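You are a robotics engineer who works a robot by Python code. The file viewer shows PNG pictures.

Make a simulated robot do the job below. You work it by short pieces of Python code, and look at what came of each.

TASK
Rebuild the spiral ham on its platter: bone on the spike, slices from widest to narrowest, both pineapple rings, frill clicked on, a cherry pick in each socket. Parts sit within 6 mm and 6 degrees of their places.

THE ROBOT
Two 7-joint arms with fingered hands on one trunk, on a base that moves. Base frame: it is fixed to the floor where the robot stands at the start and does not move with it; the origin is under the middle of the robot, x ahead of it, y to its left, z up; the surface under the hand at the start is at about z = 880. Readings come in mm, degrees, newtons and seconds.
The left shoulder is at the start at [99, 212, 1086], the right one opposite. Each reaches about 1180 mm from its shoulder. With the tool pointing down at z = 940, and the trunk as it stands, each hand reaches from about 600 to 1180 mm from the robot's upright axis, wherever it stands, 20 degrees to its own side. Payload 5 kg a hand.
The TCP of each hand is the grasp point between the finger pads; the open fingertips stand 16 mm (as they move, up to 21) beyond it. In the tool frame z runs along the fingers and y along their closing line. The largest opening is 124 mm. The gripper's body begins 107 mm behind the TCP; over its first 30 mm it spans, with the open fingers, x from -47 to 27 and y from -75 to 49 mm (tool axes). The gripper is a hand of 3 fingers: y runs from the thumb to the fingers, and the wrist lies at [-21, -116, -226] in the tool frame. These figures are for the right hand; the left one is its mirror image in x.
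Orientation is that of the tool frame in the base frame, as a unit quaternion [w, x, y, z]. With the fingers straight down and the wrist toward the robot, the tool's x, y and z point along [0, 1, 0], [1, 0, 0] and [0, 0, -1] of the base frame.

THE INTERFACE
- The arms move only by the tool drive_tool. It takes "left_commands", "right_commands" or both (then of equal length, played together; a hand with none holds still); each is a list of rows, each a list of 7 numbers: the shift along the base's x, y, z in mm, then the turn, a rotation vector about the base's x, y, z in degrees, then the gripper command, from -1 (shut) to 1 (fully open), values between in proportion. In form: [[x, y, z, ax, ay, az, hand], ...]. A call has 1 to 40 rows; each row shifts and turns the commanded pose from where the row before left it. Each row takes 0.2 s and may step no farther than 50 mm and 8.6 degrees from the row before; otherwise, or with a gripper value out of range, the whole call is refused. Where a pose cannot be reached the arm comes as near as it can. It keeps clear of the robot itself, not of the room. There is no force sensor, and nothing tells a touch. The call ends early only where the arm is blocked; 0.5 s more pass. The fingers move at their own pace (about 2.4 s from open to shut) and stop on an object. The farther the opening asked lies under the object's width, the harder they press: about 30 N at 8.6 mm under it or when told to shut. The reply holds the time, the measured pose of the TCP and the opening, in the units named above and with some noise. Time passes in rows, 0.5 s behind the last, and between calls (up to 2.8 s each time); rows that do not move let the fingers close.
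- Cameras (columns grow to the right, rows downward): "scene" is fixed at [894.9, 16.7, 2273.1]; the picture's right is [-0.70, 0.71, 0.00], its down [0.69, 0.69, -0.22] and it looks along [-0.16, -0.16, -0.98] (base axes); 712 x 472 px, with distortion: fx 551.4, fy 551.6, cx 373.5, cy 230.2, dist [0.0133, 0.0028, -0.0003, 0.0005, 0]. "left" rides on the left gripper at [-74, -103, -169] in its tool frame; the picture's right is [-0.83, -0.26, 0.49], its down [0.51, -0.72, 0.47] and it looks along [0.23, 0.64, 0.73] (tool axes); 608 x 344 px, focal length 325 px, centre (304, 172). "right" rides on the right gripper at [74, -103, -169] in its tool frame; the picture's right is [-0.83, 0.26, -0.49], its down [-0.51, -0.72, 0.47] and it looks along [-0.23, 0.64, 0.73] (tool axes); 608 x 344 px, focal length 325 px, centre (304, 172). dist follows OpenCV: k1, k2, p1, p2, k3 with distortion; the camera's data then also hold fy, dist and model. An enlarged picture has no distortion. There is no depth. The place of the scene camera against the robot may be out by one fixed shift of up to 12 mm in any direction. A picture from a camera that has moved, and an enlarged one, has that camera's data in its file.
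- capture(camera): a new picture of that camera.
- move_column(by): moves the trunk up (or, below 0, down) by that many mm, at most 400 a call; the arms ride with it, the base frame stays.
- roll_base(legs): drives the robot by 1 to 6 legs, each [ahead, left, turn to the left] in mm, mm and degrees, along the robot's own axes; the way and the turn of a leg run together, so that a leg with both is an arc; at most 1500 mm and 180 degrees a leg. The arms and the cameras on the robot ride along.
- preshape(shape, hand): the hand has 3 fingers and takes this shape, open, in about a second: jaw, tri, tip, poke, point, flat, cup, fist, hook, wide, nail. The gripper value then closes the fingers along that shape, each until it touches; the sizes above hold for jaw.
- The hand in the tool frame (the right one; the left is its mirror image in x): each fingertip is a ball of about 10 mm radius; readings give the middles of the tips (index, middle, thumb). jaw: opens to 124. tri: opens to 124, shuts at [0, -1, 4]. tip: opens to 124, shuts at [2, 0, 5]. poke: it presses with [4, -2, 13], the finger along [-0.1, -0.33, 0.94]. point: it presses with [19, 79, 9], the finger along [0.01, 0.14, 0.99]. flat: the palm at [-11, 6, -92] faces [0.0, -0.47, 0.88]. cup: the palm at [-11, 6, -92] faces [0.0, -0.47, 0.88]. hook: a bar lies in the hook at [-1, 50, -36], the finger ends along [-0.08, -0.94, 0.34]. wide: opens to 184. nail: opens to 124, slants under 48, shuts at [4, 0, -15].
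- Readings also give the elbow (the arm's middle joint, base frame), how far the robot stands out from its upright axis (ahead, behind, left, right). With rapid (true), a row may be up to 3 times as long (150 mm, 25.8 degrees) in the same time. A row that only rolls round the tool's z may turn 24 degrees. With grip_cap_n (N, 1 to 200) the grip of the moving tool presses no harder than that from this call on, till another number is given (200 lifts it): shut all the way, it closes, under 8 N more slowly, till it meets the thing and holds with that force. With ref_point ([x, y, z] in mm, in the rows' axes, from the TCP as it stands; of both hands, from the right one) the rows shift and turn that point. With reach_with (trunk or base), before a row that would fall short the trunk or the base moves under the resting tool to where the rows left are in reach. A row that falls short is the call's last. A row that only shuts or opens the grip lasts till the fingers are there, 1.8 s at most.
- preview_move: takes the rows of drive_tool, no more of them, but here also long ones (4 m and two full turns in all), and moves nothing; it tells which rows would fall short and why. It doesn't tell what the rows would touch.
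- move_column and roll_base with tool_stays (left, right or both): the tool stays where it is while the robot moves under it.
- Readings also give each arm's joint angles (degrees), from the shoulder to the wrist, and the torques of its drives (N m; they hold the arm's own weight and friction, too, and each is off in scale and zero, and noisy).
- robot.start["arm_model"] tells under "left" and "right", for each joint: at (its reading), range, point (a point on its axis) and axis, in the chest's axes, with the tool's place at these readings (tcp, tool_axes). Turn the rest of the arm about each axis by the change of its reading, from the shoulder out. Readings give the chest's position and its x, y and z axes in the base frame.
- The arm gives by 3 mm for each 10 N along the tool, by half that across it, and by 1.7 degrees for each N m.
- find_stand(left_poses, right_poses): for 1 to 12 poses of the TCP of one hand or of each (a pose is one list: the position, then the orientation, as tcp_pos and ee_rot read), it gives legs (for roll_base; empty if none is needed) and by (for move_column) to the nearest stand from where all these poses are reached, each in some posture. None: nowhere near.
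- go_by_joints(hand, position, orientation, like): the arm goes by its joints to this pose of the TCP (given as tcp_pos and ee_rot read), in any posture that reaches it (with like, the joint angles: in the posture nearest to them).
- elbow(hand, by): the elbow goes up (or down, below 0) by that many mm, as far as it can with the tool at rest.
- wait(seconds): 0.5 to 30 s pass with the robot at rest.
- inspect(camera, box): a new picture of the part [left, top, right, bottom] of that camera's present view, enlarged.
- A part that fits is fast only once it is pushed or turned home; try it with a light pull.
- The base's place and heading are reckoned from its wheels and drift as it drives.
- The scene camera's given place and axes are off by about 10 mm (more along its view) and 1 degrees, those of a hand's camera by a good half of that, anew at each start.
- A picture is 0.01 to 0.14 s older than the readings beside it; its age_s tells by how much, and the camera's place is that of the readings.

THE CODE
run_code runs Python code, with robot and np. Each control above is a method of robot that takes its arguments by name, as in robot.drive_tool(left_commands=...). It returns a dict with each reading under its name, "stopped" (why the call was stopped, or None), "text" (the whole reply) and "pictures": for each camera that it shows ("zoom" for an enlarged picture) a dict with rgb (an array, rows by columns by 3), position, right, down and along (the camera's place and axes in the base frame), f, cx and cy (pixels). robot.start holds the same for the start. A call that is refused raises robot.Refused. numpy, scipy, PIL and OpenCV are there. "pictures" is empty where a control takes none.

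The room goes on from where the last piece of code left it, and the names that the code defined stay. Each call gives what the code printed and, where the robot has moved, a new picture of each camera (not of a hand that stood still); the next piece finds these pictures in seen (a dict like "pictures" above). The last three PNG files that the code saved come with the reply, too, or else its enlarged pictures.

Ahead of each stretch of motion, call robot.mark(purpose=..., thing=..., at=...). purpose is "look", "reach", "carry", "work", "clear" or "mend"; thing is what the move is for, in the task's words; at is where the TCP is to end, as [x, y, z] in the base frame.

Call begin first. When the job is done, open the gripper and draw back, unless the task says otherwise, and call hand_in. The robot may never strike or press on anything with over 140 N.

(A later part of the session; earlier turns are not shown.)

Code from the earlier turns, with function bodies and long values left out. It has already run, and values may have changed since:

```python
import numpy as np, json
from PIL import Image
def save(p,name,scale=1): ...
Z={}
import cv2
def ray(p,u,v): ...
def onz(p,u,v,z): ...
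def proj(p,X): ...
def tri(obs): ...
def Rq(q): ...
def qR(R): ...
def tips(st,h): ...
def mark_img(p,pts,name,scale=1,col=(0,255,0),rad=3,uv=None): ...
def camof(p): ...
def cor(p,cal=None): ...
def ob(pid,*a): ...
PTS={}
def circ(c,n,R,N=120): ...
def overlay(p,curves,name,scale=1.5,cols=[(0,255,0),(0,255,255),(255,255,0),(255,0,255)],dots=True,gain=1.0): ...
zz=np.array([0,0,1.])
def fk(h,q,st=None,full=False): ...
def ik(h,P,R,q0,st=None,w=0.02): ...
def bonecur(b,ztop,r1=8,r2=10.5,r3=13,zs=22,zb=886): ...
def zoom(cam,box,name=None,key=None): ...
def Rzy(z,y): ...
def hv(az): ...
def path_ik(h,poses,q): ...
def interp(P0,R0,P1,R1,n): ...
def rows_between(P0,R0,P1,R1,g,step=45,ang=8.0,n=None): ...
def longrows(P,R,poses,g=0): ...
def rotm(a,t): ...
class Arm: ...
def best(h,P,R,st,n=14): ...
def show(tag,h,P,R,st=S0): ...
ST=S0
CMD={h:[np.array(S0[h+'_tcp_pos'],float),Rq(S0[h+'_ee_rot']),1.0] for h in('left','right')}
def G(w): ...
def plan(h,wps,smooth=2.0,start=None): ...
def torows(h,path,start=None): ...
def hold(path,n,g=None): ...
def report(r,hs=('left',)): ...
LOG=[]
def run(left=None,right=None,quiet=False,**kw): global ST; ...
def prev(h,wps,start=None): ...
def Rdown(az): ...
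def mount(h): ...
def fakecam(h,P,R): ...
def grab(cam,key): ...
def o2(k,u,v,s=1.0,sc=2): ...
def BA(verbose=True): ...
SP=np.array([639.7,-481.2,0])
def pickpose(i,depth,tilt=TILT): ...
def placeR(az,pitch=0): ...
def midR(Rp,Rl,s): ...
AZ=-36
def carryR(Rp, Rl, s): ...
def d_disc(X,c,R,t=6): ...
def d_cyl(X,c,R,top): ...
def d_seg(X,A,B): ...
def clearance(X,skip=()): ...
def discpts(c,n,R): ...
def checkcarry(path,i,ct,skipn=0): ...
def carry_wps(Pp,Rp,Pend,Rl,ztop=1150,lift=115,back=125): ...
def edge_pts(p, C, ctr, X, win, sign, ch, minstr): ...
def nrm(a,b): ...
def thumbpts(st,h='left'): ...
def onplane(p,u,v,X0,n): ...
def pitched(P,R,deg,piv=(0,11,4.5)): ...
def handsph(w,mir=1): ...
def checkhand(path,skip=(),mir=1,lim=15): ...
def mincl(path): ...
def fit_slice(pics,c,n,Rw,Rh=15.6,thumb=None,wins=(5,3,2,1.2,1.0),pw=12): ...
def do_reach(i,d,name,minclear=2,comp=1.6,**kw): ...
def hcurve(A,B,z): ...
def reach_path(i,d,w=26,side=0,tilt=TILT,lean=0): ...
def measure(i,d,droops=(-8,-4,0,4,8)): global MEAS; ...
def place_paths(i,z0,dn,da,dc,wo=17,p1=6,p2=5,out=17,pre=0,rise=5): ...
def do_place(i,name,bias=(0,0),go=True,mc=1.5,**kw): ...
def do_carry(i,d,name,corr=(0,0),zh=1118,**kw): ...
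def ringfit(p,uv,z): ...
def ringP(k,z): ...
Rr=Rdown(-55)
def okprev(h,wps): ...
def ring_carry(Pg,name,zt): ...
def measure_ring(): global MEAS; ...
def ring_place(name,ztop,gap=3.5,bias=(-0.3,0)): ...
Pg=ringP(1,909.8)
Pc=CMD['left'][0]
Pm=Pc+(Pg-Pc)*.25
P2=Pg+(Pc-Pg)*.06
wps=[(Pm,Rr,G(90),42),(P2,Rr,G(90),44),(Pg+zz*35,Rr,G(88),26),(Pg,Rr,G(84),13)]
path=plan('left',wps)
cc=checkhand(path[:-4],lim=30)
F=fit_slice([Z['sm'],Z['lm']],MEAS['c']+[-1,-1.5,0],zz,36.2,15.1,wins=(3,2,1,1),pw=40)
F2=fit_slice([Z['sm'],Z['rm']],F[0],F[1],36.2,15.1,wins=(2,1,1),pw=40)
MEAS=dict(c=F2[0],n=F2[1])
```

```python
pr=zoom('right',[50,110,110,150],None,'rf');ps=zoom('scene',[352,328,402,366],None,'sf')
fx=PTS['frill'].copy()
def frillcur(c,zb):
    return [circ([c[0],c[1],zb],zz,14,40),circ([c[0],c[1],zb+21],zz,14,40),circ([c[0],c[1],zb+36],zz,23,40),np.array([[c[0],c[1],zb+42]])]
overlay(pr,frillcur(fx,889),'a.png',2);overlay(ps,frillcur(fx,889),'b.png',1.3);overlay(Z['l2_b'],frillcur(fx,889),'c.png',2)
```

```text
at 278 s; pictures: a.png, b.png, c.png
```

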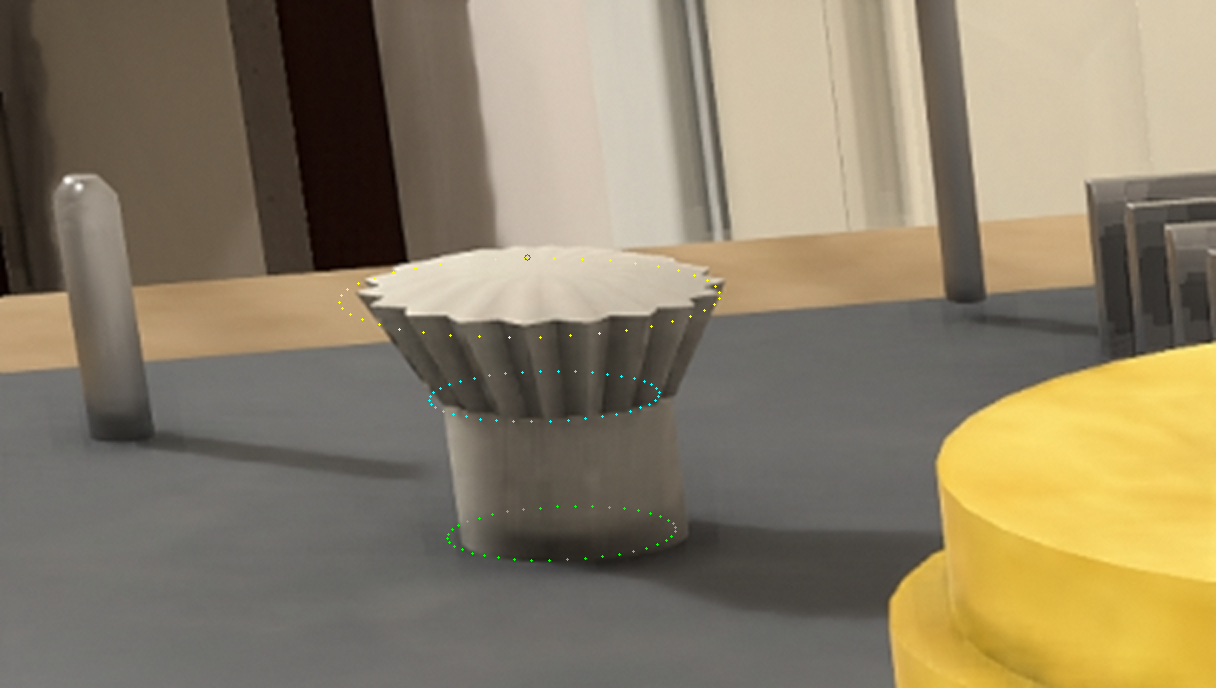

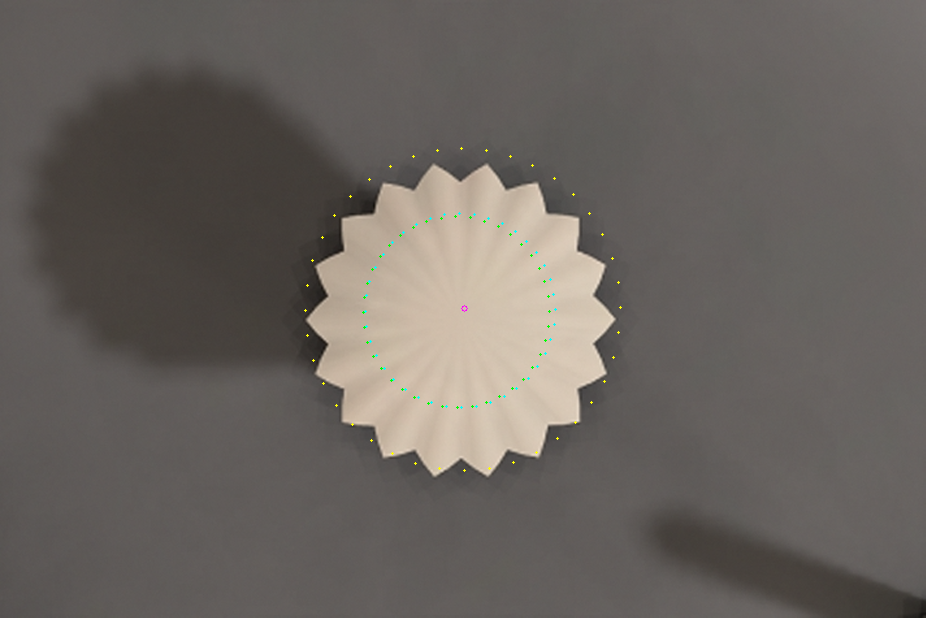

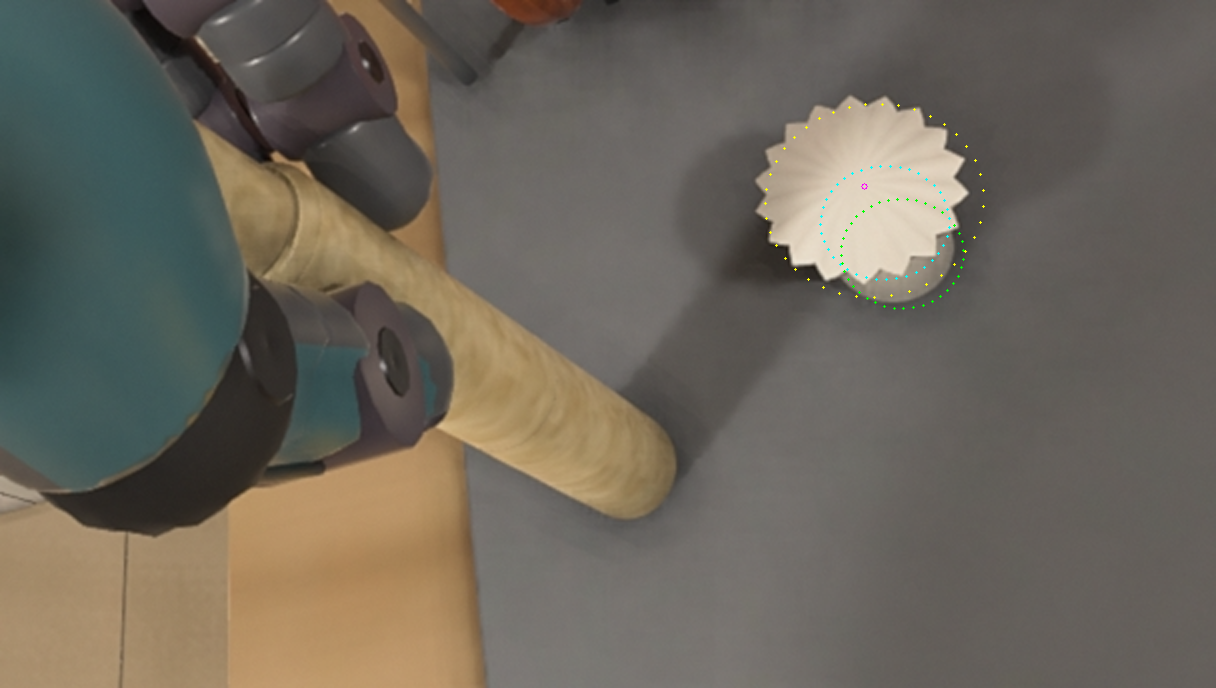

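```python
st=[l for l in LOG if abs(l['t']-14.9)<.06][0]
Pt=np.array(st['left_tcp_pos']);Rt=Rq(st['left_ee_rot']);print(st['left_fingertips'])
for nm,uv,x in(('thumb IP',(388,168),-13),('index DIP',(587,216),-20),('index PIP',(619,117),-20),('thumb tip',(455,232),0),('pad top inner',(474,175),0),('IP inner',(470,140),0)):
    X=onplane(Z['r5_b'],uv[0]/2,uv[1]/2,Pt+Rt[:,0]*x,Rt[:,0]);print(nm,Rt.T@(X-Pt))
q=Z['r5_b'];Image.fromarray(q['rgb'][0:170,130:400]).resize((1080,680),Image.LANCZOS).save('a.png')
```

```text
[[-9.4, 12.2, 5.4], [14.9, 17.1, 4.6], [0.1, -20.5, 3.3]]
thumb IP [-13.  -31.9 -18.7]
index DIP [-20.   22.1 -10.5]
index PIP [-20.   32.5 -39.7]
thumb tip [  0.  -21.9   3.6]
pad top inner [  0.  -14.9 -14.3]
IP inner [  0.  -14.9 -24.8]
at 278 s; pictures: a.png
```

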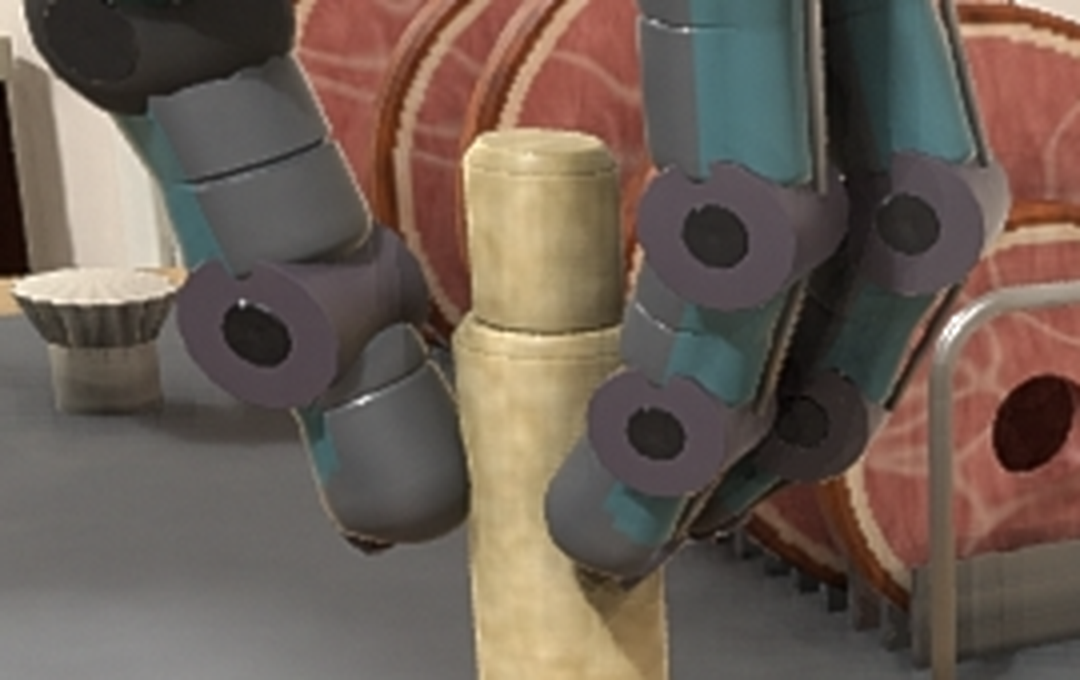

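```python
FR=np.array([850.1,36.1,0])
def frillP(z): return FR+zz*z-Rr@np.array([4.5,-0.8,0])
Pc=CMD['left'][0];Pe=frillP(962)
Pm=Pc+(Pe-Pc)*.25;Pm[2]=1118;P2=Pe+(Pc-Pe)*.05;P2[2]=1000
wps=[(Pm,Rr,G(66),42),(P2,Rr,G(66),44),(Pe,Rr,G(66),20)]
path=plan('left',wps);cc=checkhand(path,lim=30);print(len(path),cc);okprev('left',wps+[(frillP(923),Rr)])
assert min([v[0] for v in cc.values()]+[99])>8
robot.mark(purpose='reach',thing='frill',at=list(map(float,frillP(923.5))))
r=run(left=path)
def frillcur(c,n=zz):
    c=np.array(c);return [circ(c,n,14,40),circ(c+n*21.5,n,14,40),circ(c+n*38,n,22.3,54),np.array([c+n*42])]
pl=zoom('left',[240,170,420,320],None,'lf');overlay(pl,frillcur(FR+zz*889)+[tips(ST,'left')],'a.png',2)
pr=zoom('right',[40,90,130,150],None,'rf2');overlay(pr,frillcur(FR+zz*889)+[tips(ST,'left')],'b.png',1.5)
```

```text
17 {'bone': (20.1, 1), 'frill': (23.2, 16)}
every row is in reach
t 281.3 stopped None chest [82.4, -0.4, 1097.5]
left tcp [846.5  30.4 959.7] err [-0.4 -2.5 -2.3] rot err [-0.1 -0.1 -0.2] w 66.0
   q [131.9, 36.2, -86.2, 88.6, 96.0, -60.0, -2.8] elbow [502.5, 466.8, 1126.2] tips [[-8.6, 42.8, 4.9], [15.6, 42.1, 5.0], [-0.1, -44.2, 3.8]]
   tq [46.38, 0.79, 19.75, 1.02, 0.51, 1.13, 0.1]
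at 282 s; pictures: scene, left, a.png, b.png
```

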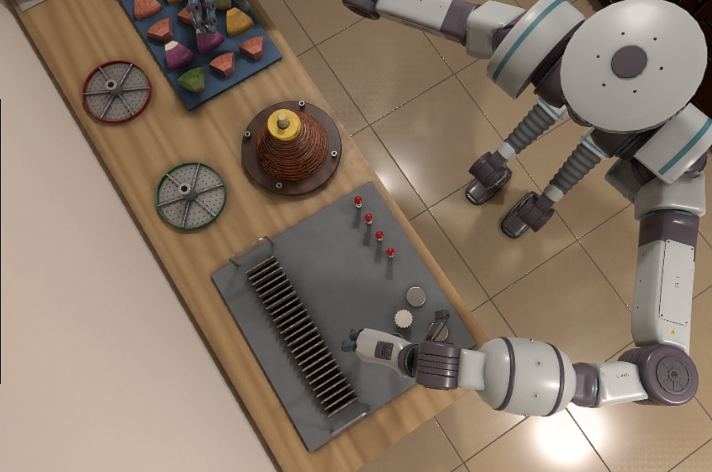

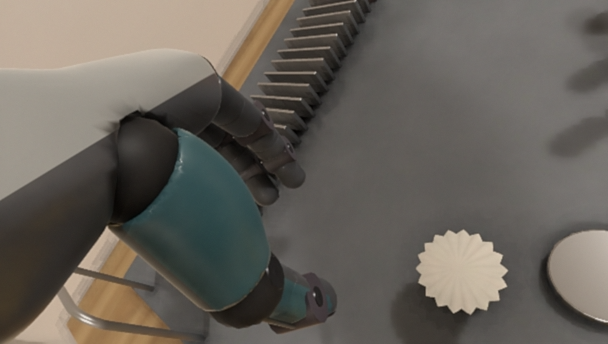

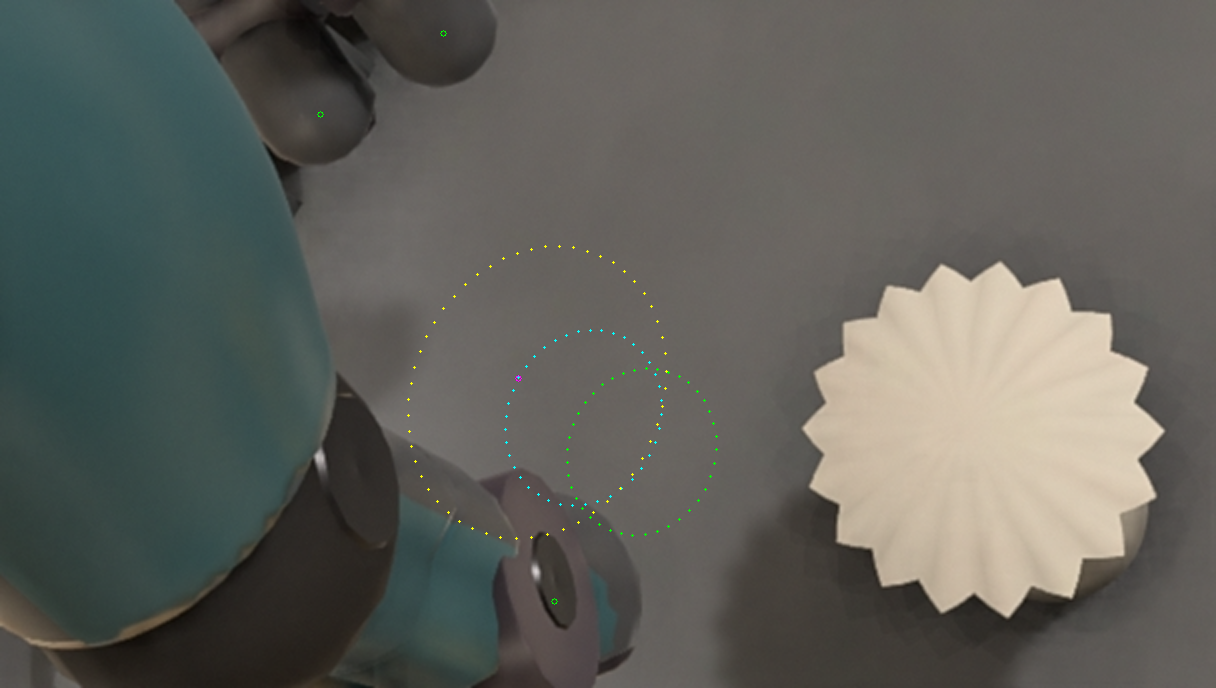

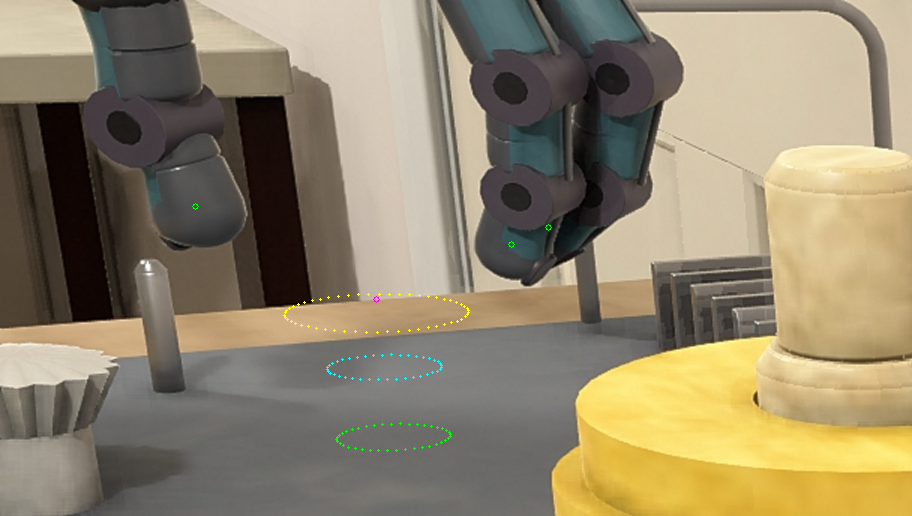

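```python
ps=zoom('scene',[380,300,430,338],None,'sf2');pl=zoom('left',[400,215,530,325],None,'lf2');pr=zoom('right',[15,110,75,150],None,'rf3')
def blobc(p,thr):
    im=p['rgb'].astype(float);m=((im[...,0]>thr)&(im[...,2]>thr*.72)).astype(np.uint8)
    n,lab,st,cen=cv2.connectedComponentsWithStats(m);H,W=m.shape
    k=lab[H//2,W//2];cnt=max(cv2.findContours((lab==k).astype(np.uint8),0,1)[0],key=len)
    hull=cv2.convexHull(cnt);M=cv2.moments(hull);return M['m10']/M['m00'],M['m01']/M['m00']
a=blobc(ps,150);b_=blobc(pl,150);print(a,b_)
X,e=tri([(cor(ps),*a),(cor(pl),*b_)]);print(X,e,onz(cor(ps),*a,927),onz(cor(pl),*b_,927))
Xn=onz(cor(ps),*a,927);FRn=np.array([Xn[0],Xn[1],0])
A=overlay(pl,frillcur(FRn+zz*889),None,1.4);B=overlay(pr,frillcur(FRn+zz*889),None,1.4);Image.fromarray(np.vstack([A,B])).save('a.png')
p=zoom('scene',[225,90,480,300],None,'tmp')
CH=[onz(cor(Z['s_pick']),*uv,950.2) for uv in[(254,89),(316,195),(382,298),(448,401)]]
overlay(p,[np.array(CH),np.array([PTS[k] for k in('sA','sB','sC','sD')]),np.array([SP+zz*1088])],'b.png',1.6)
```

```text
(337.11082299045665, 232.0440235263611) (294.05962018183925, 177.57398299397738)
[756.3  33.7 927.4] [0.5, 0.5] [756.6  34.  927. ] [756.   33.2 927. ]
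at 282 s; pictures: a.png, b.png
```

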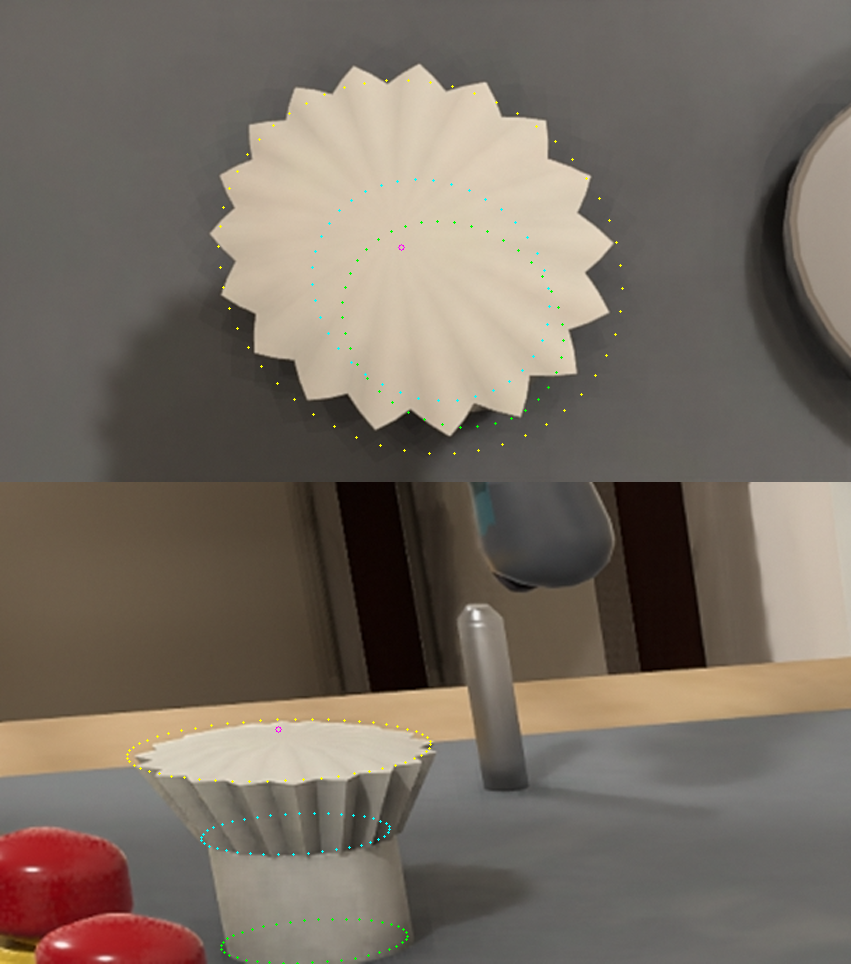

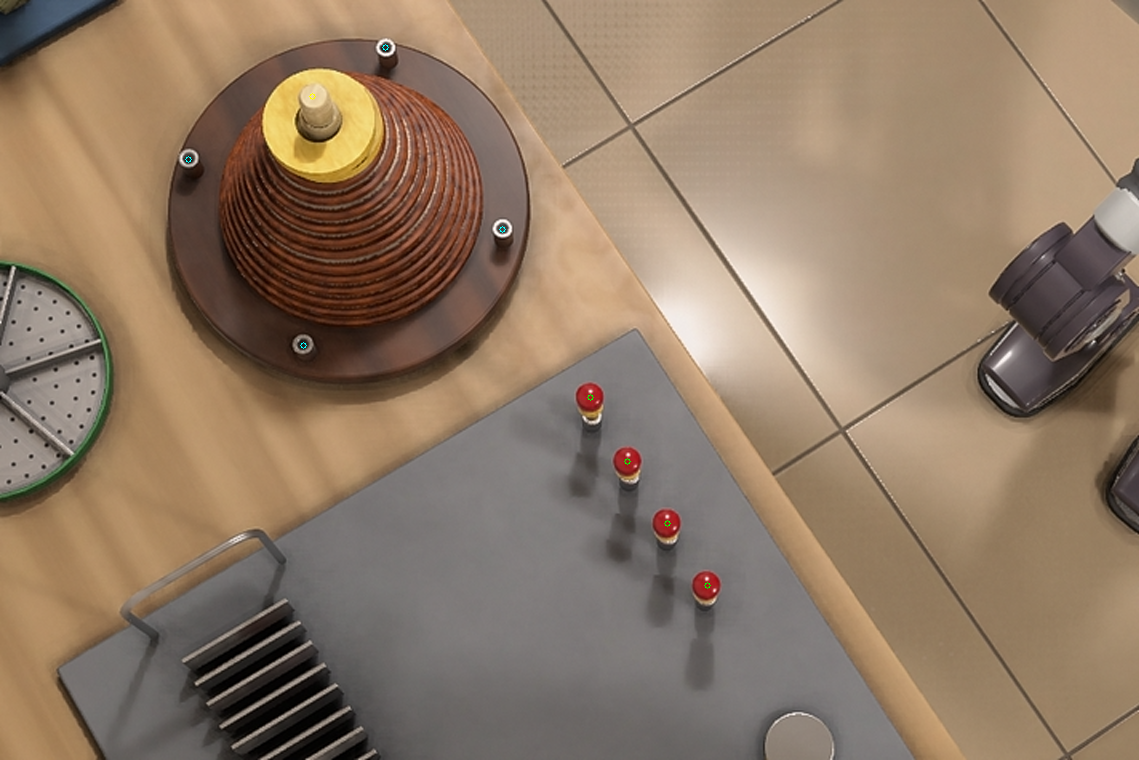

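```python
FR=np.array([757.0,33.4,0]);PTS['frill']=FR+zz*931
Pe=frillP(958)+[0.3,1.0,0]
wps=[(frillP(966),Rr,G(66),24),(Pe,Rr,G(66),10)];okprev('left',wps+[(frillP(923),Rr)])
robot.mark(purpose='reach',thing='frill (found at a new place)',at=list(map(float,frillP(923.5))))
r=run(left=plan('left',wps,smooth=1.5))
pl=zoom('left',[240,170,420,320],None,'lf');overlay(pl,frillcur(FR+zz*889)+[tips(ST,'left')],'a.png',2)
pr=zoom('right',[0,90,100,150],None,'rf2');overlay(pr,frillcur(FR+zz*889)+[tips(ST,'left')],'b.png',1.5)
```

```text
every row is in reach
t 283.4 stopped None chest [83.1, 0.1, 1097.2]
left tcp [753.8  31.  959.5] err [-0.3 -0.2  1.5] rot err [-0.  -0.3 -0.2] w 66.0
   q [133.3, 42.9, -87.3, 105.1, 91.7, -59.0, 8.5] elbow [469.9, 508.6, 1134.1] tips [[-8.6, 42.8, 4.9], [15.6, 42.1, 5.0], [-0.1, -44.2, 3.8]]
   tq [39.55, -1.04, 19.15, 0.34, 0.44, 0.95, 0.07]
at 283 s; pictures: scene, left, a.png, b.png
```

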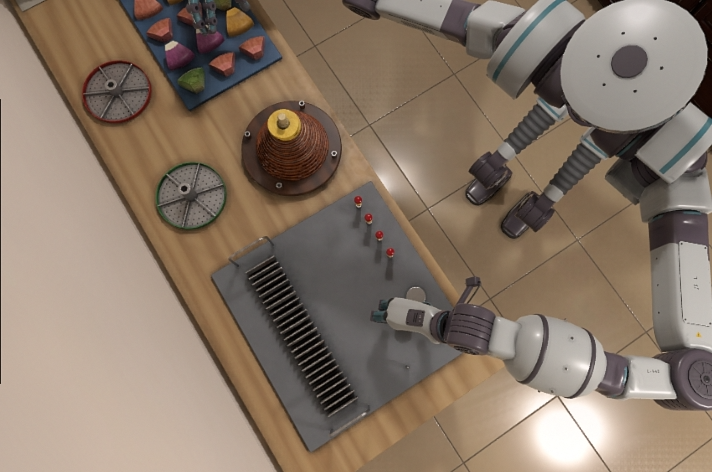

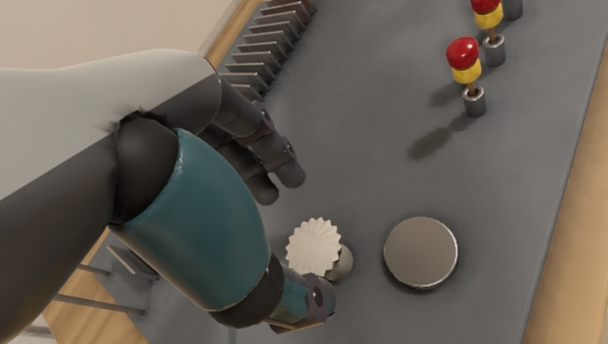

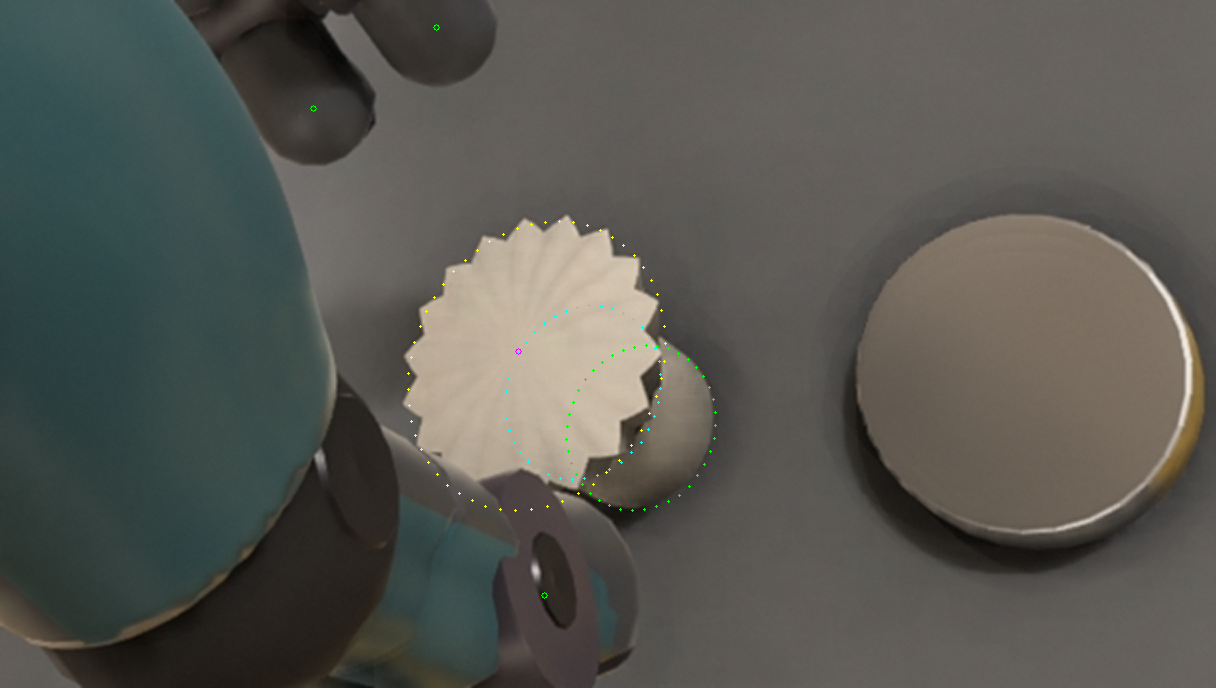

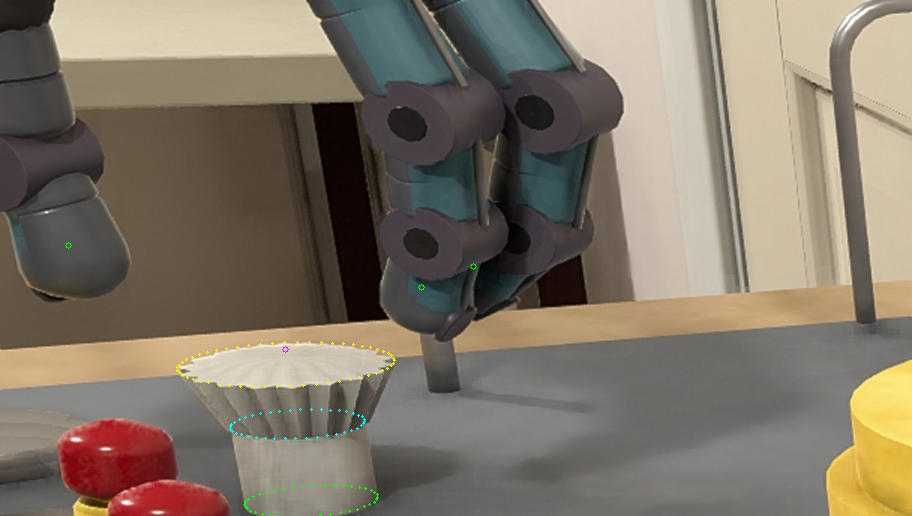

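```python
Pg=CMD['left'][0].copy();Pg[2]=921.0
path=plan('left',[(Pg,Rr,G(56),11)],smooth=1.5);path=hold(hold(path,1),2,-1)
r=run(left=path,grip_cap_n=22)
pl=zoom('left',[240,170,420,320],None,'lf');overlay(pl,frillcur(FR+zz*889)+[tips(ST,'left')],'a.png',2)
pr=zoom('right',[0,100,100,160],None,'rf2');overlay(pr,frillcur(FR+zz*889)+[tips(ST,'left')],'b.png',1.5)
```

```text
t 286.5 stopped None chest [83.0, 0.2, 1097.2]
left tcp [752.8  31.8 920.3] err [-1.3  0.6 -0.7] rot err [-0.1 -0.1 -0.2] w 23.5
   q [130.3, 43.3, -88.0, 105.9, 88.7, -57.0, 9.0] elbow [469.3, 512.8, 1113.9] tips [[-8.7, 14.6, 3.9], [14.2, 20.0, 4.3], [-1.2, -19.1, 2.5]]
   tq [39.84, -0.98, 20.73, 1.37, 0.51, 1.32, -0.08]
at 286 s; pictures: scene, left, a.png, b.png
```

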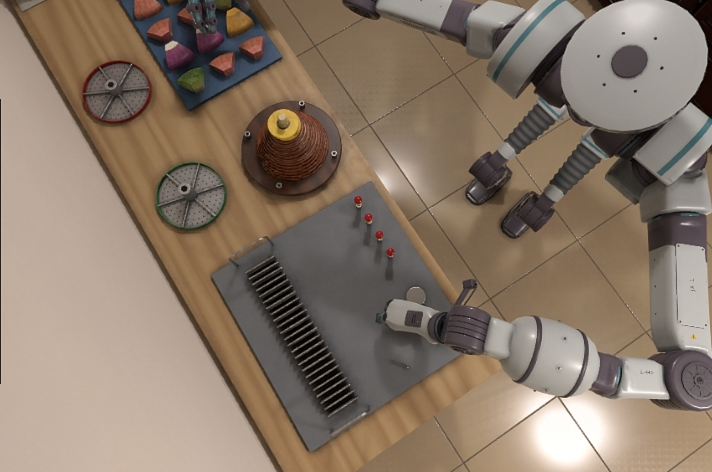

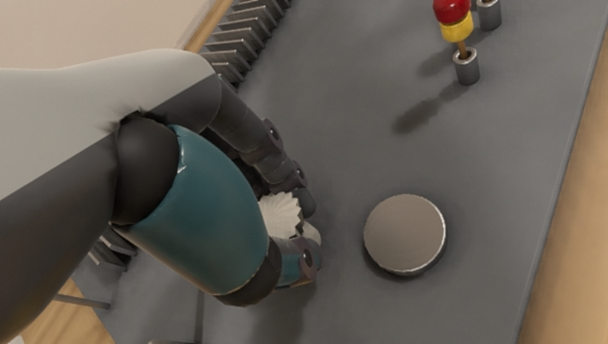

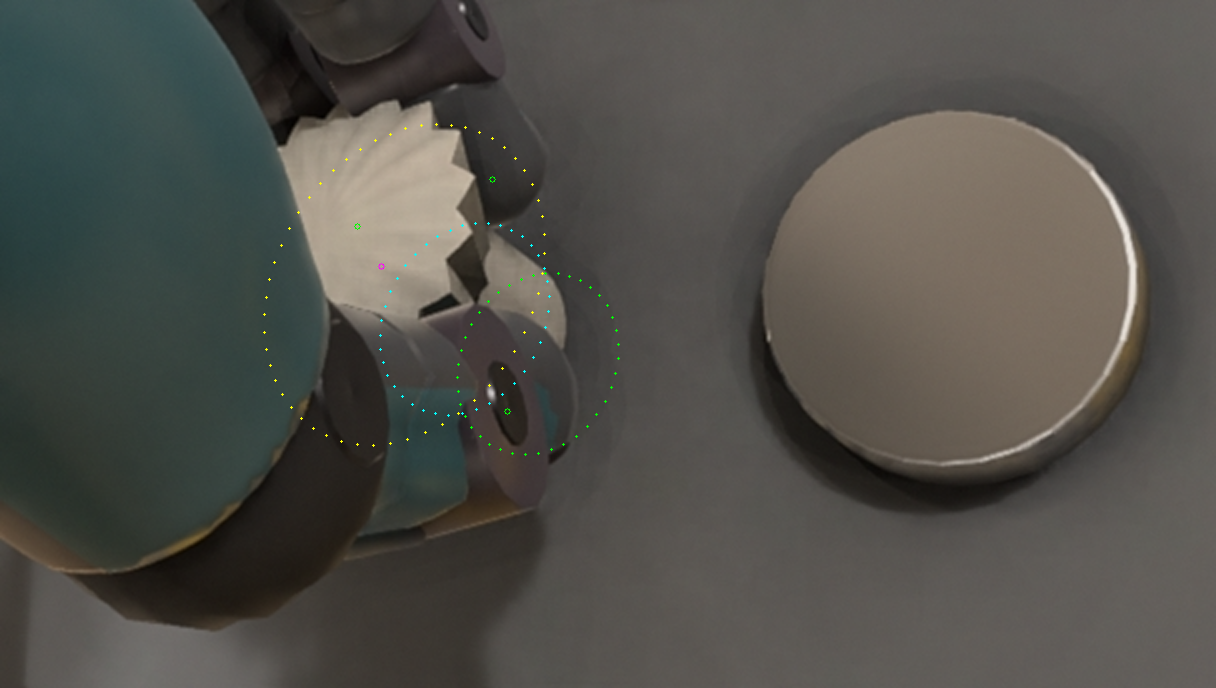

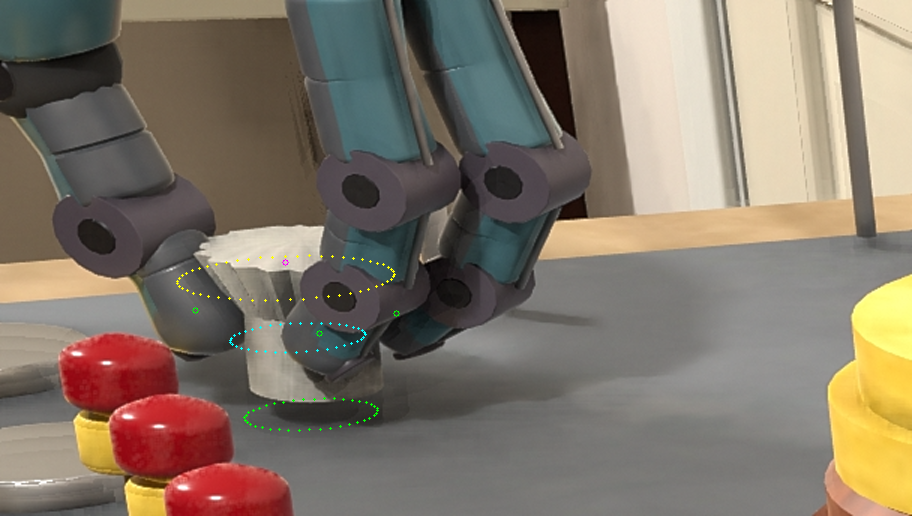

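```python
Pg=CMD['left'][0];Ph=SP-Rr@np.array([5.5,1.5,0])+[-0.7,0,1121]
P1=Pg+zz*40;P2=Pg+(Ph-Pg)*.12;P2[2]=1030;P3=Pg+(Ph-Pg)*.75;P3[2]=1138
wps=[(P1,Rr,-1,18),(P2,Rr,-1,34),(P3,Rr,-1,40),(Ph+zz*14,Rr,-1,30),(Ph,Rr,-1,10)]
path=plan('left',wps,smooth=2);cc=checkhand([(P,R,G(24)) for P,R,g in path[6:]],lim=30);print(len(path),cc);okprev('left',wps+[(Ph-zz*45,Rr)])
robot.mark(purpose='carry',thing='frill onto the bone',at=list(map(float,[Ph[0],Ph[1],1085])))
r=run(left=path)
pr=zoom('right',[70,50,180,130],None,'rm');pl=zoom('left',[250,180,400,300],None,'lm');ps=zoom('scene',[245,80,325,140],None,'sm')
Pt=np.array(ST['left_tcp_pos']);Rt=Rq(ST['left_ee_rot'])
fb=Pt+Rt@[5.5,1.5,23.5]
bc=[circ(SP+zz*1088,zz,8,30),circ(SP+zz*1061,zz,12.5,30)]
overlay(pr,frillcur(fb)+bc,'a.png',2);overlay(pl,frillcur(fb)+bc,'b.png',2);overlay(ps,frillcur(fb)+bc,'c.png',1.5)
```

```text
22 {'bone': (18.6, 15)}
every row is in reach
t 291.2 stopped None chest [84.1, -0.5, 1096.5]
left tcp [ 634.9 -483.2 1121. ] err [ 1.3 -0.1  0. ] rot err [-0.  -0.3 -0.2] w 21.2
   q [149.9, -14.9, -83.8, 67.2, 91.9, -66.4, 32.4] elbow [511.8, 52.7, 1271.4] tips [[-8.6, 14.0, 3.2], [16.6, 19.8, 4.1], [-1.9, -19.1, 3.0]]
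   tq [38.71, 11.48, 16.07, -3.0, -0.15, 1.1, 0.15]
at 291 s; pictures: scene, left, a.png, b.png, c.png
```

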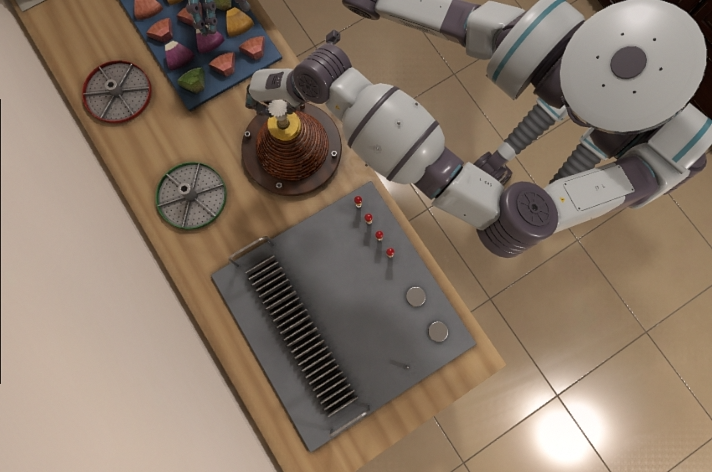

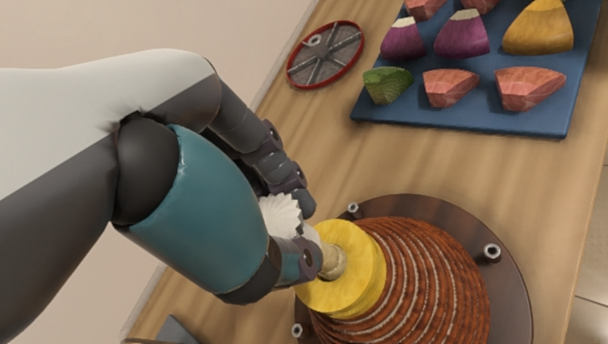

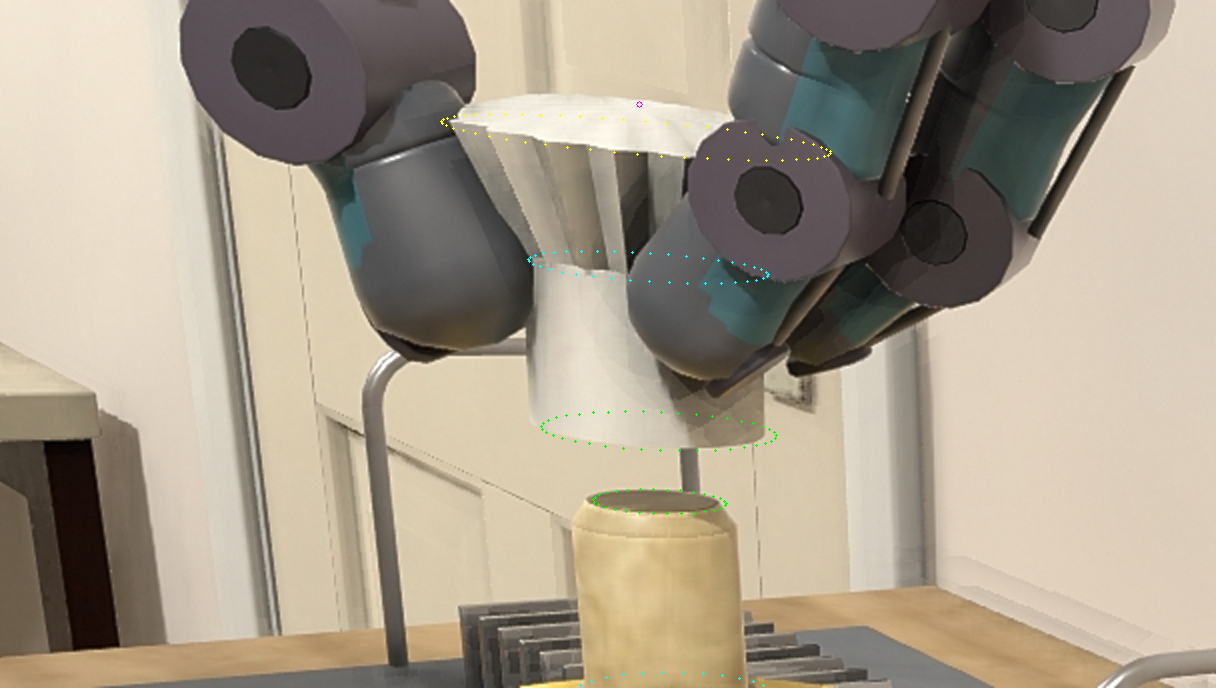

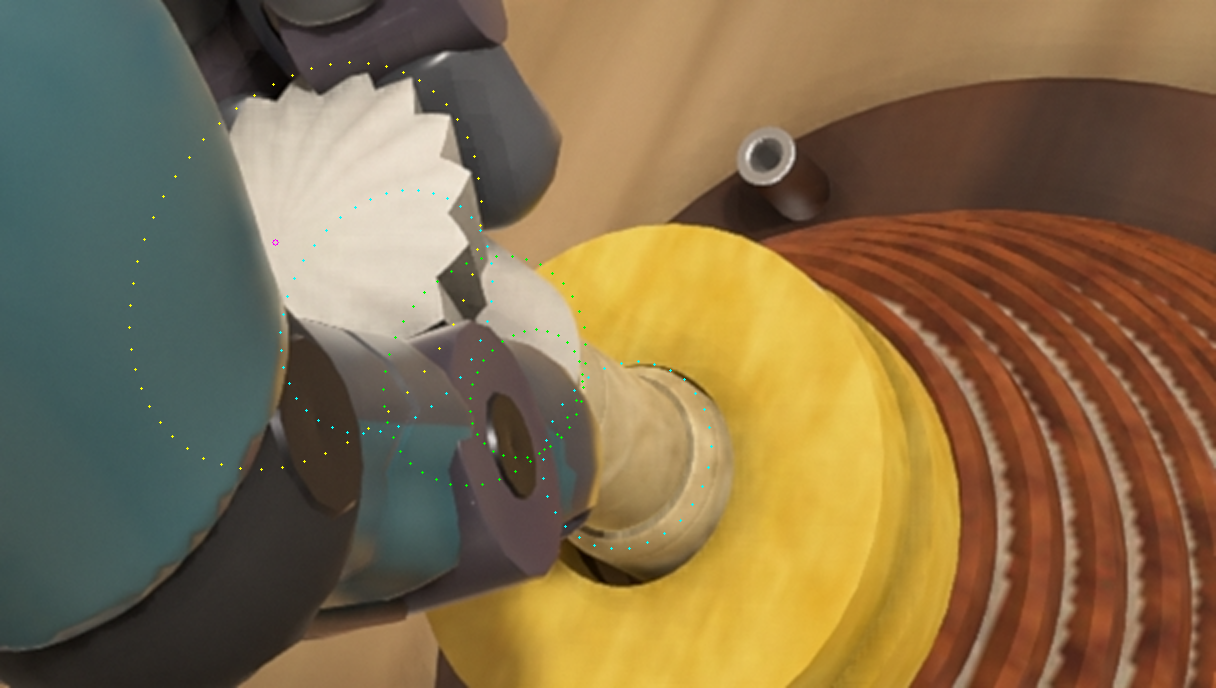

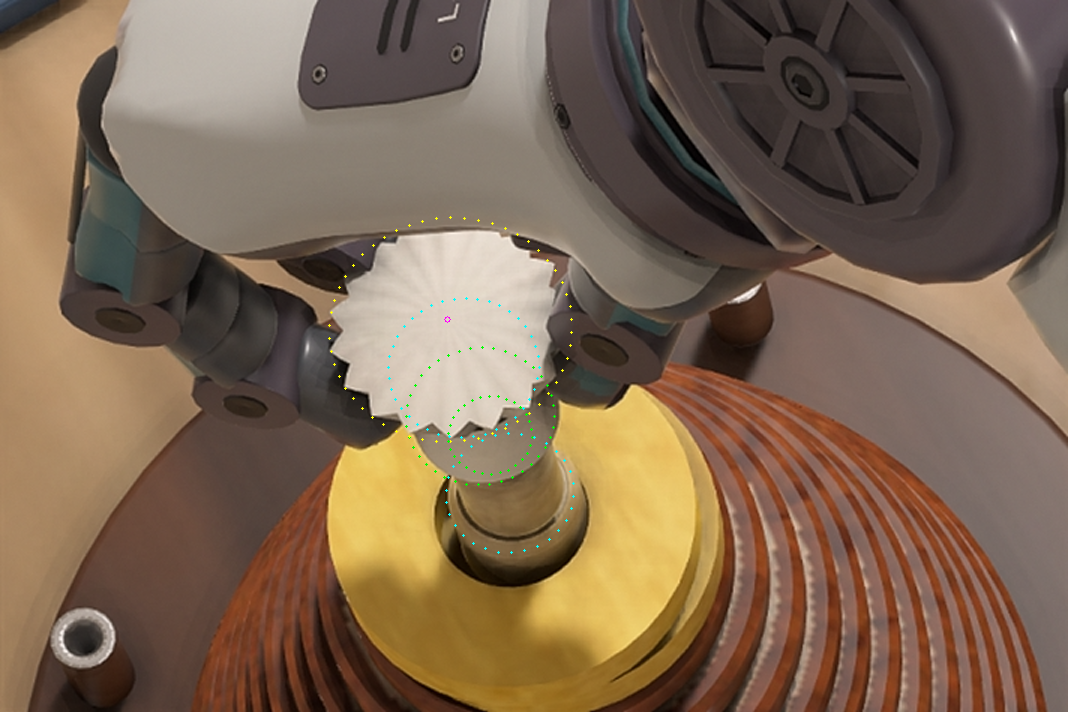

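```python
h=hv(AZ);lat=np.cross(zz,h);Pc,Rc,_=CMD['left']
P1,R1=pitched(Pc,Rc,-3,(5.5,0.5,23.5));P1=P1+h*.6-lat*.2
path=plan('left',[(P1-zz*4,R1,-1,3,1.5),(P1-zz*26,R1,-1,4.5)],smooth=1)
robot.mark(purpose='work',thing='click the frill onto the bone',at=list(map(float,P1-zz*38)))
r=run(left=path,grip_cap_n=200)
pr=zoom('right',[70,60,180,140],None,'rm');overlay(pr,[circ(SP+zz*z,zz,14,40) for z in(1061,1071)],'a.png',2)
ps=zoom('scene',[245,85,325,145],None,'sm');save(ps,'b.png',1.2)
```

```text
t 293.1 stopped None chest [81.9, -0.2, 1099.3]
left tcp [ 632.6 -483.4 1095.2] err [-0.4 -0.5  0.4] rot err [ 0.1 -0.2 -0.2] w 18.6
   q [148.4, -13.1, -86.1, 72.7, 87.5, -62.4, 36.8] elbow [524.8, 66.9, 1262.4] tips [[-8.8, 12.5, 3.7], [15.9, 19.2, 5.0], [-1.9, -19.1, 3.0]]
   tq [37.93, 12.26, 16.54, -3.37, -0.04, 0.42, 0.08]
at 293 s; pictures: scene, left, a.png, b.png
```

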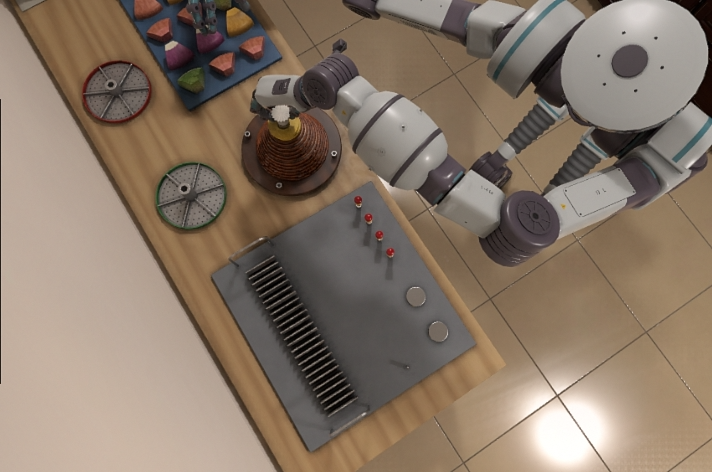

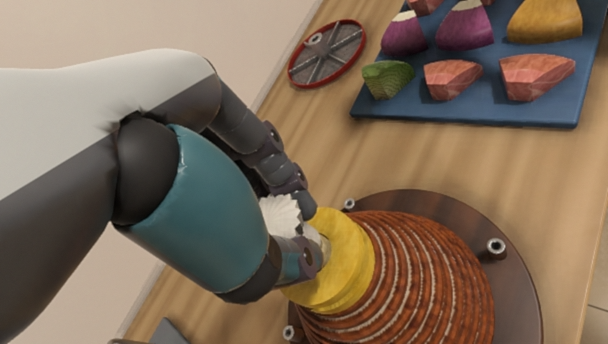

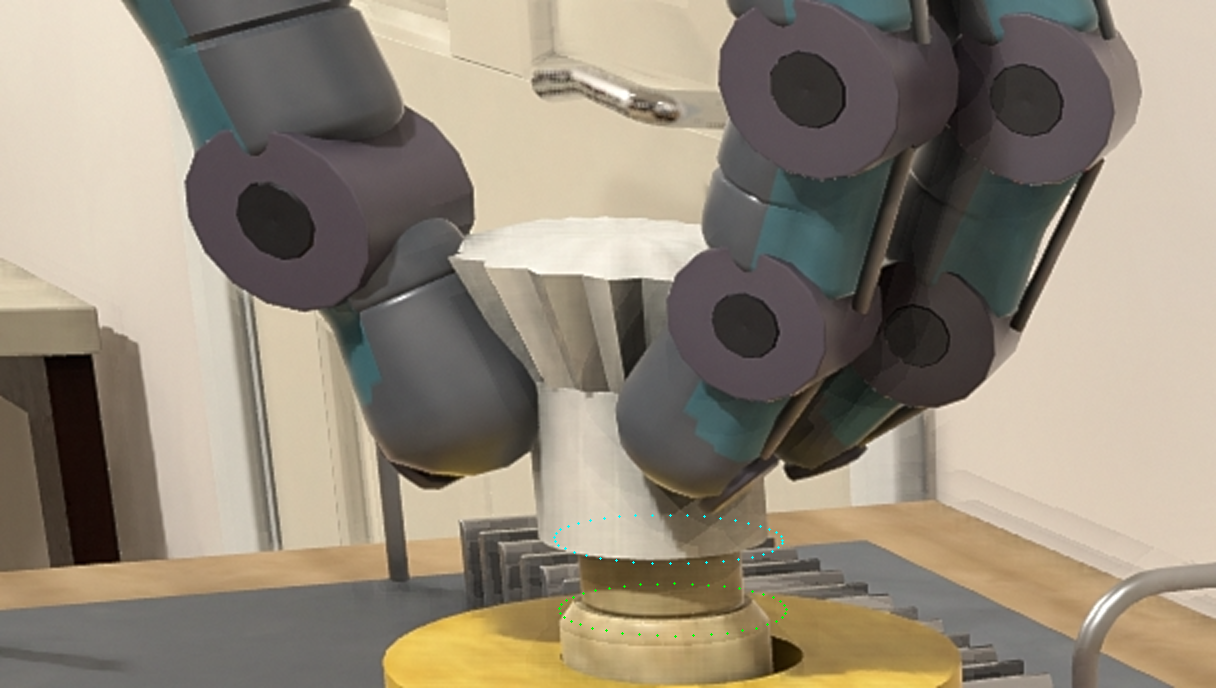

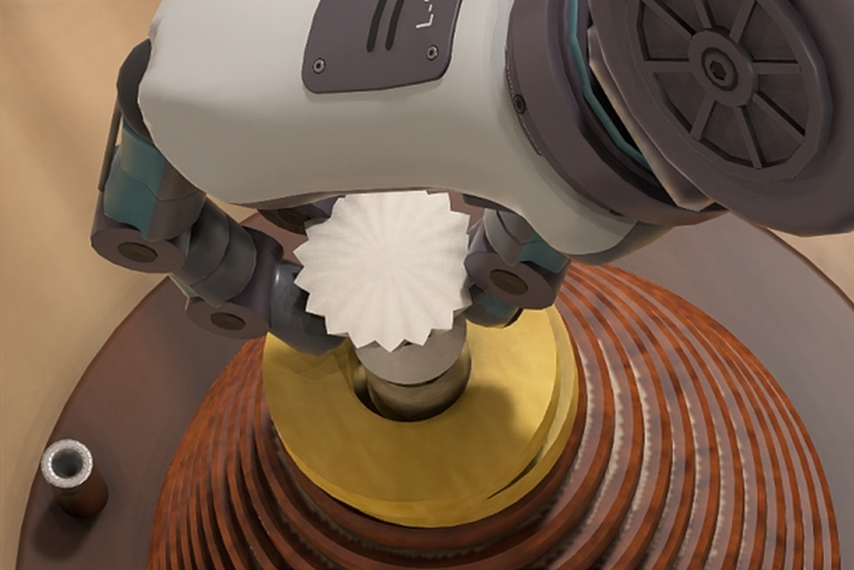

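```python
P2=P1+h*.7
path=hold(plan('left',[(P2-zz*39,R1,-1,3)],smooth=1),1)
r=run(left=path)
pr=zoom('right',[70,60,180,140],None,'rm');overlay(pr,[circ(SP+zz*z,zz,14,40) for z in(1061,)],'a.png',2)
ps=zoom('scene',[245,85,325,145],None,'sm');save(ps,'b.png',1.2)
```

```text
t 294.7 stopped None chest [81.0, 0.6, 1099.0]
left tcp [ 633.  -482.4 1087. ] err [-0.6  0.9  5.2] rot err [ 0.  -0.4 -0.3] w 17.3
   q [147.8, -13.1, -86.4, 73.1, 86.6, -61.9, 37.2] elbow [521.7, 71.7, 1257.2] tips [[-9.2, 10.5, 3.0], [16.1, 19.2, 4.7], [-2.1, -16.0, 2.0]]
   tq [33.28, 7.57, 12.01, -0.91, 0.5, -0.79, -0.07]
at 295 s; pictures: scene, left, a.png, b.png
```

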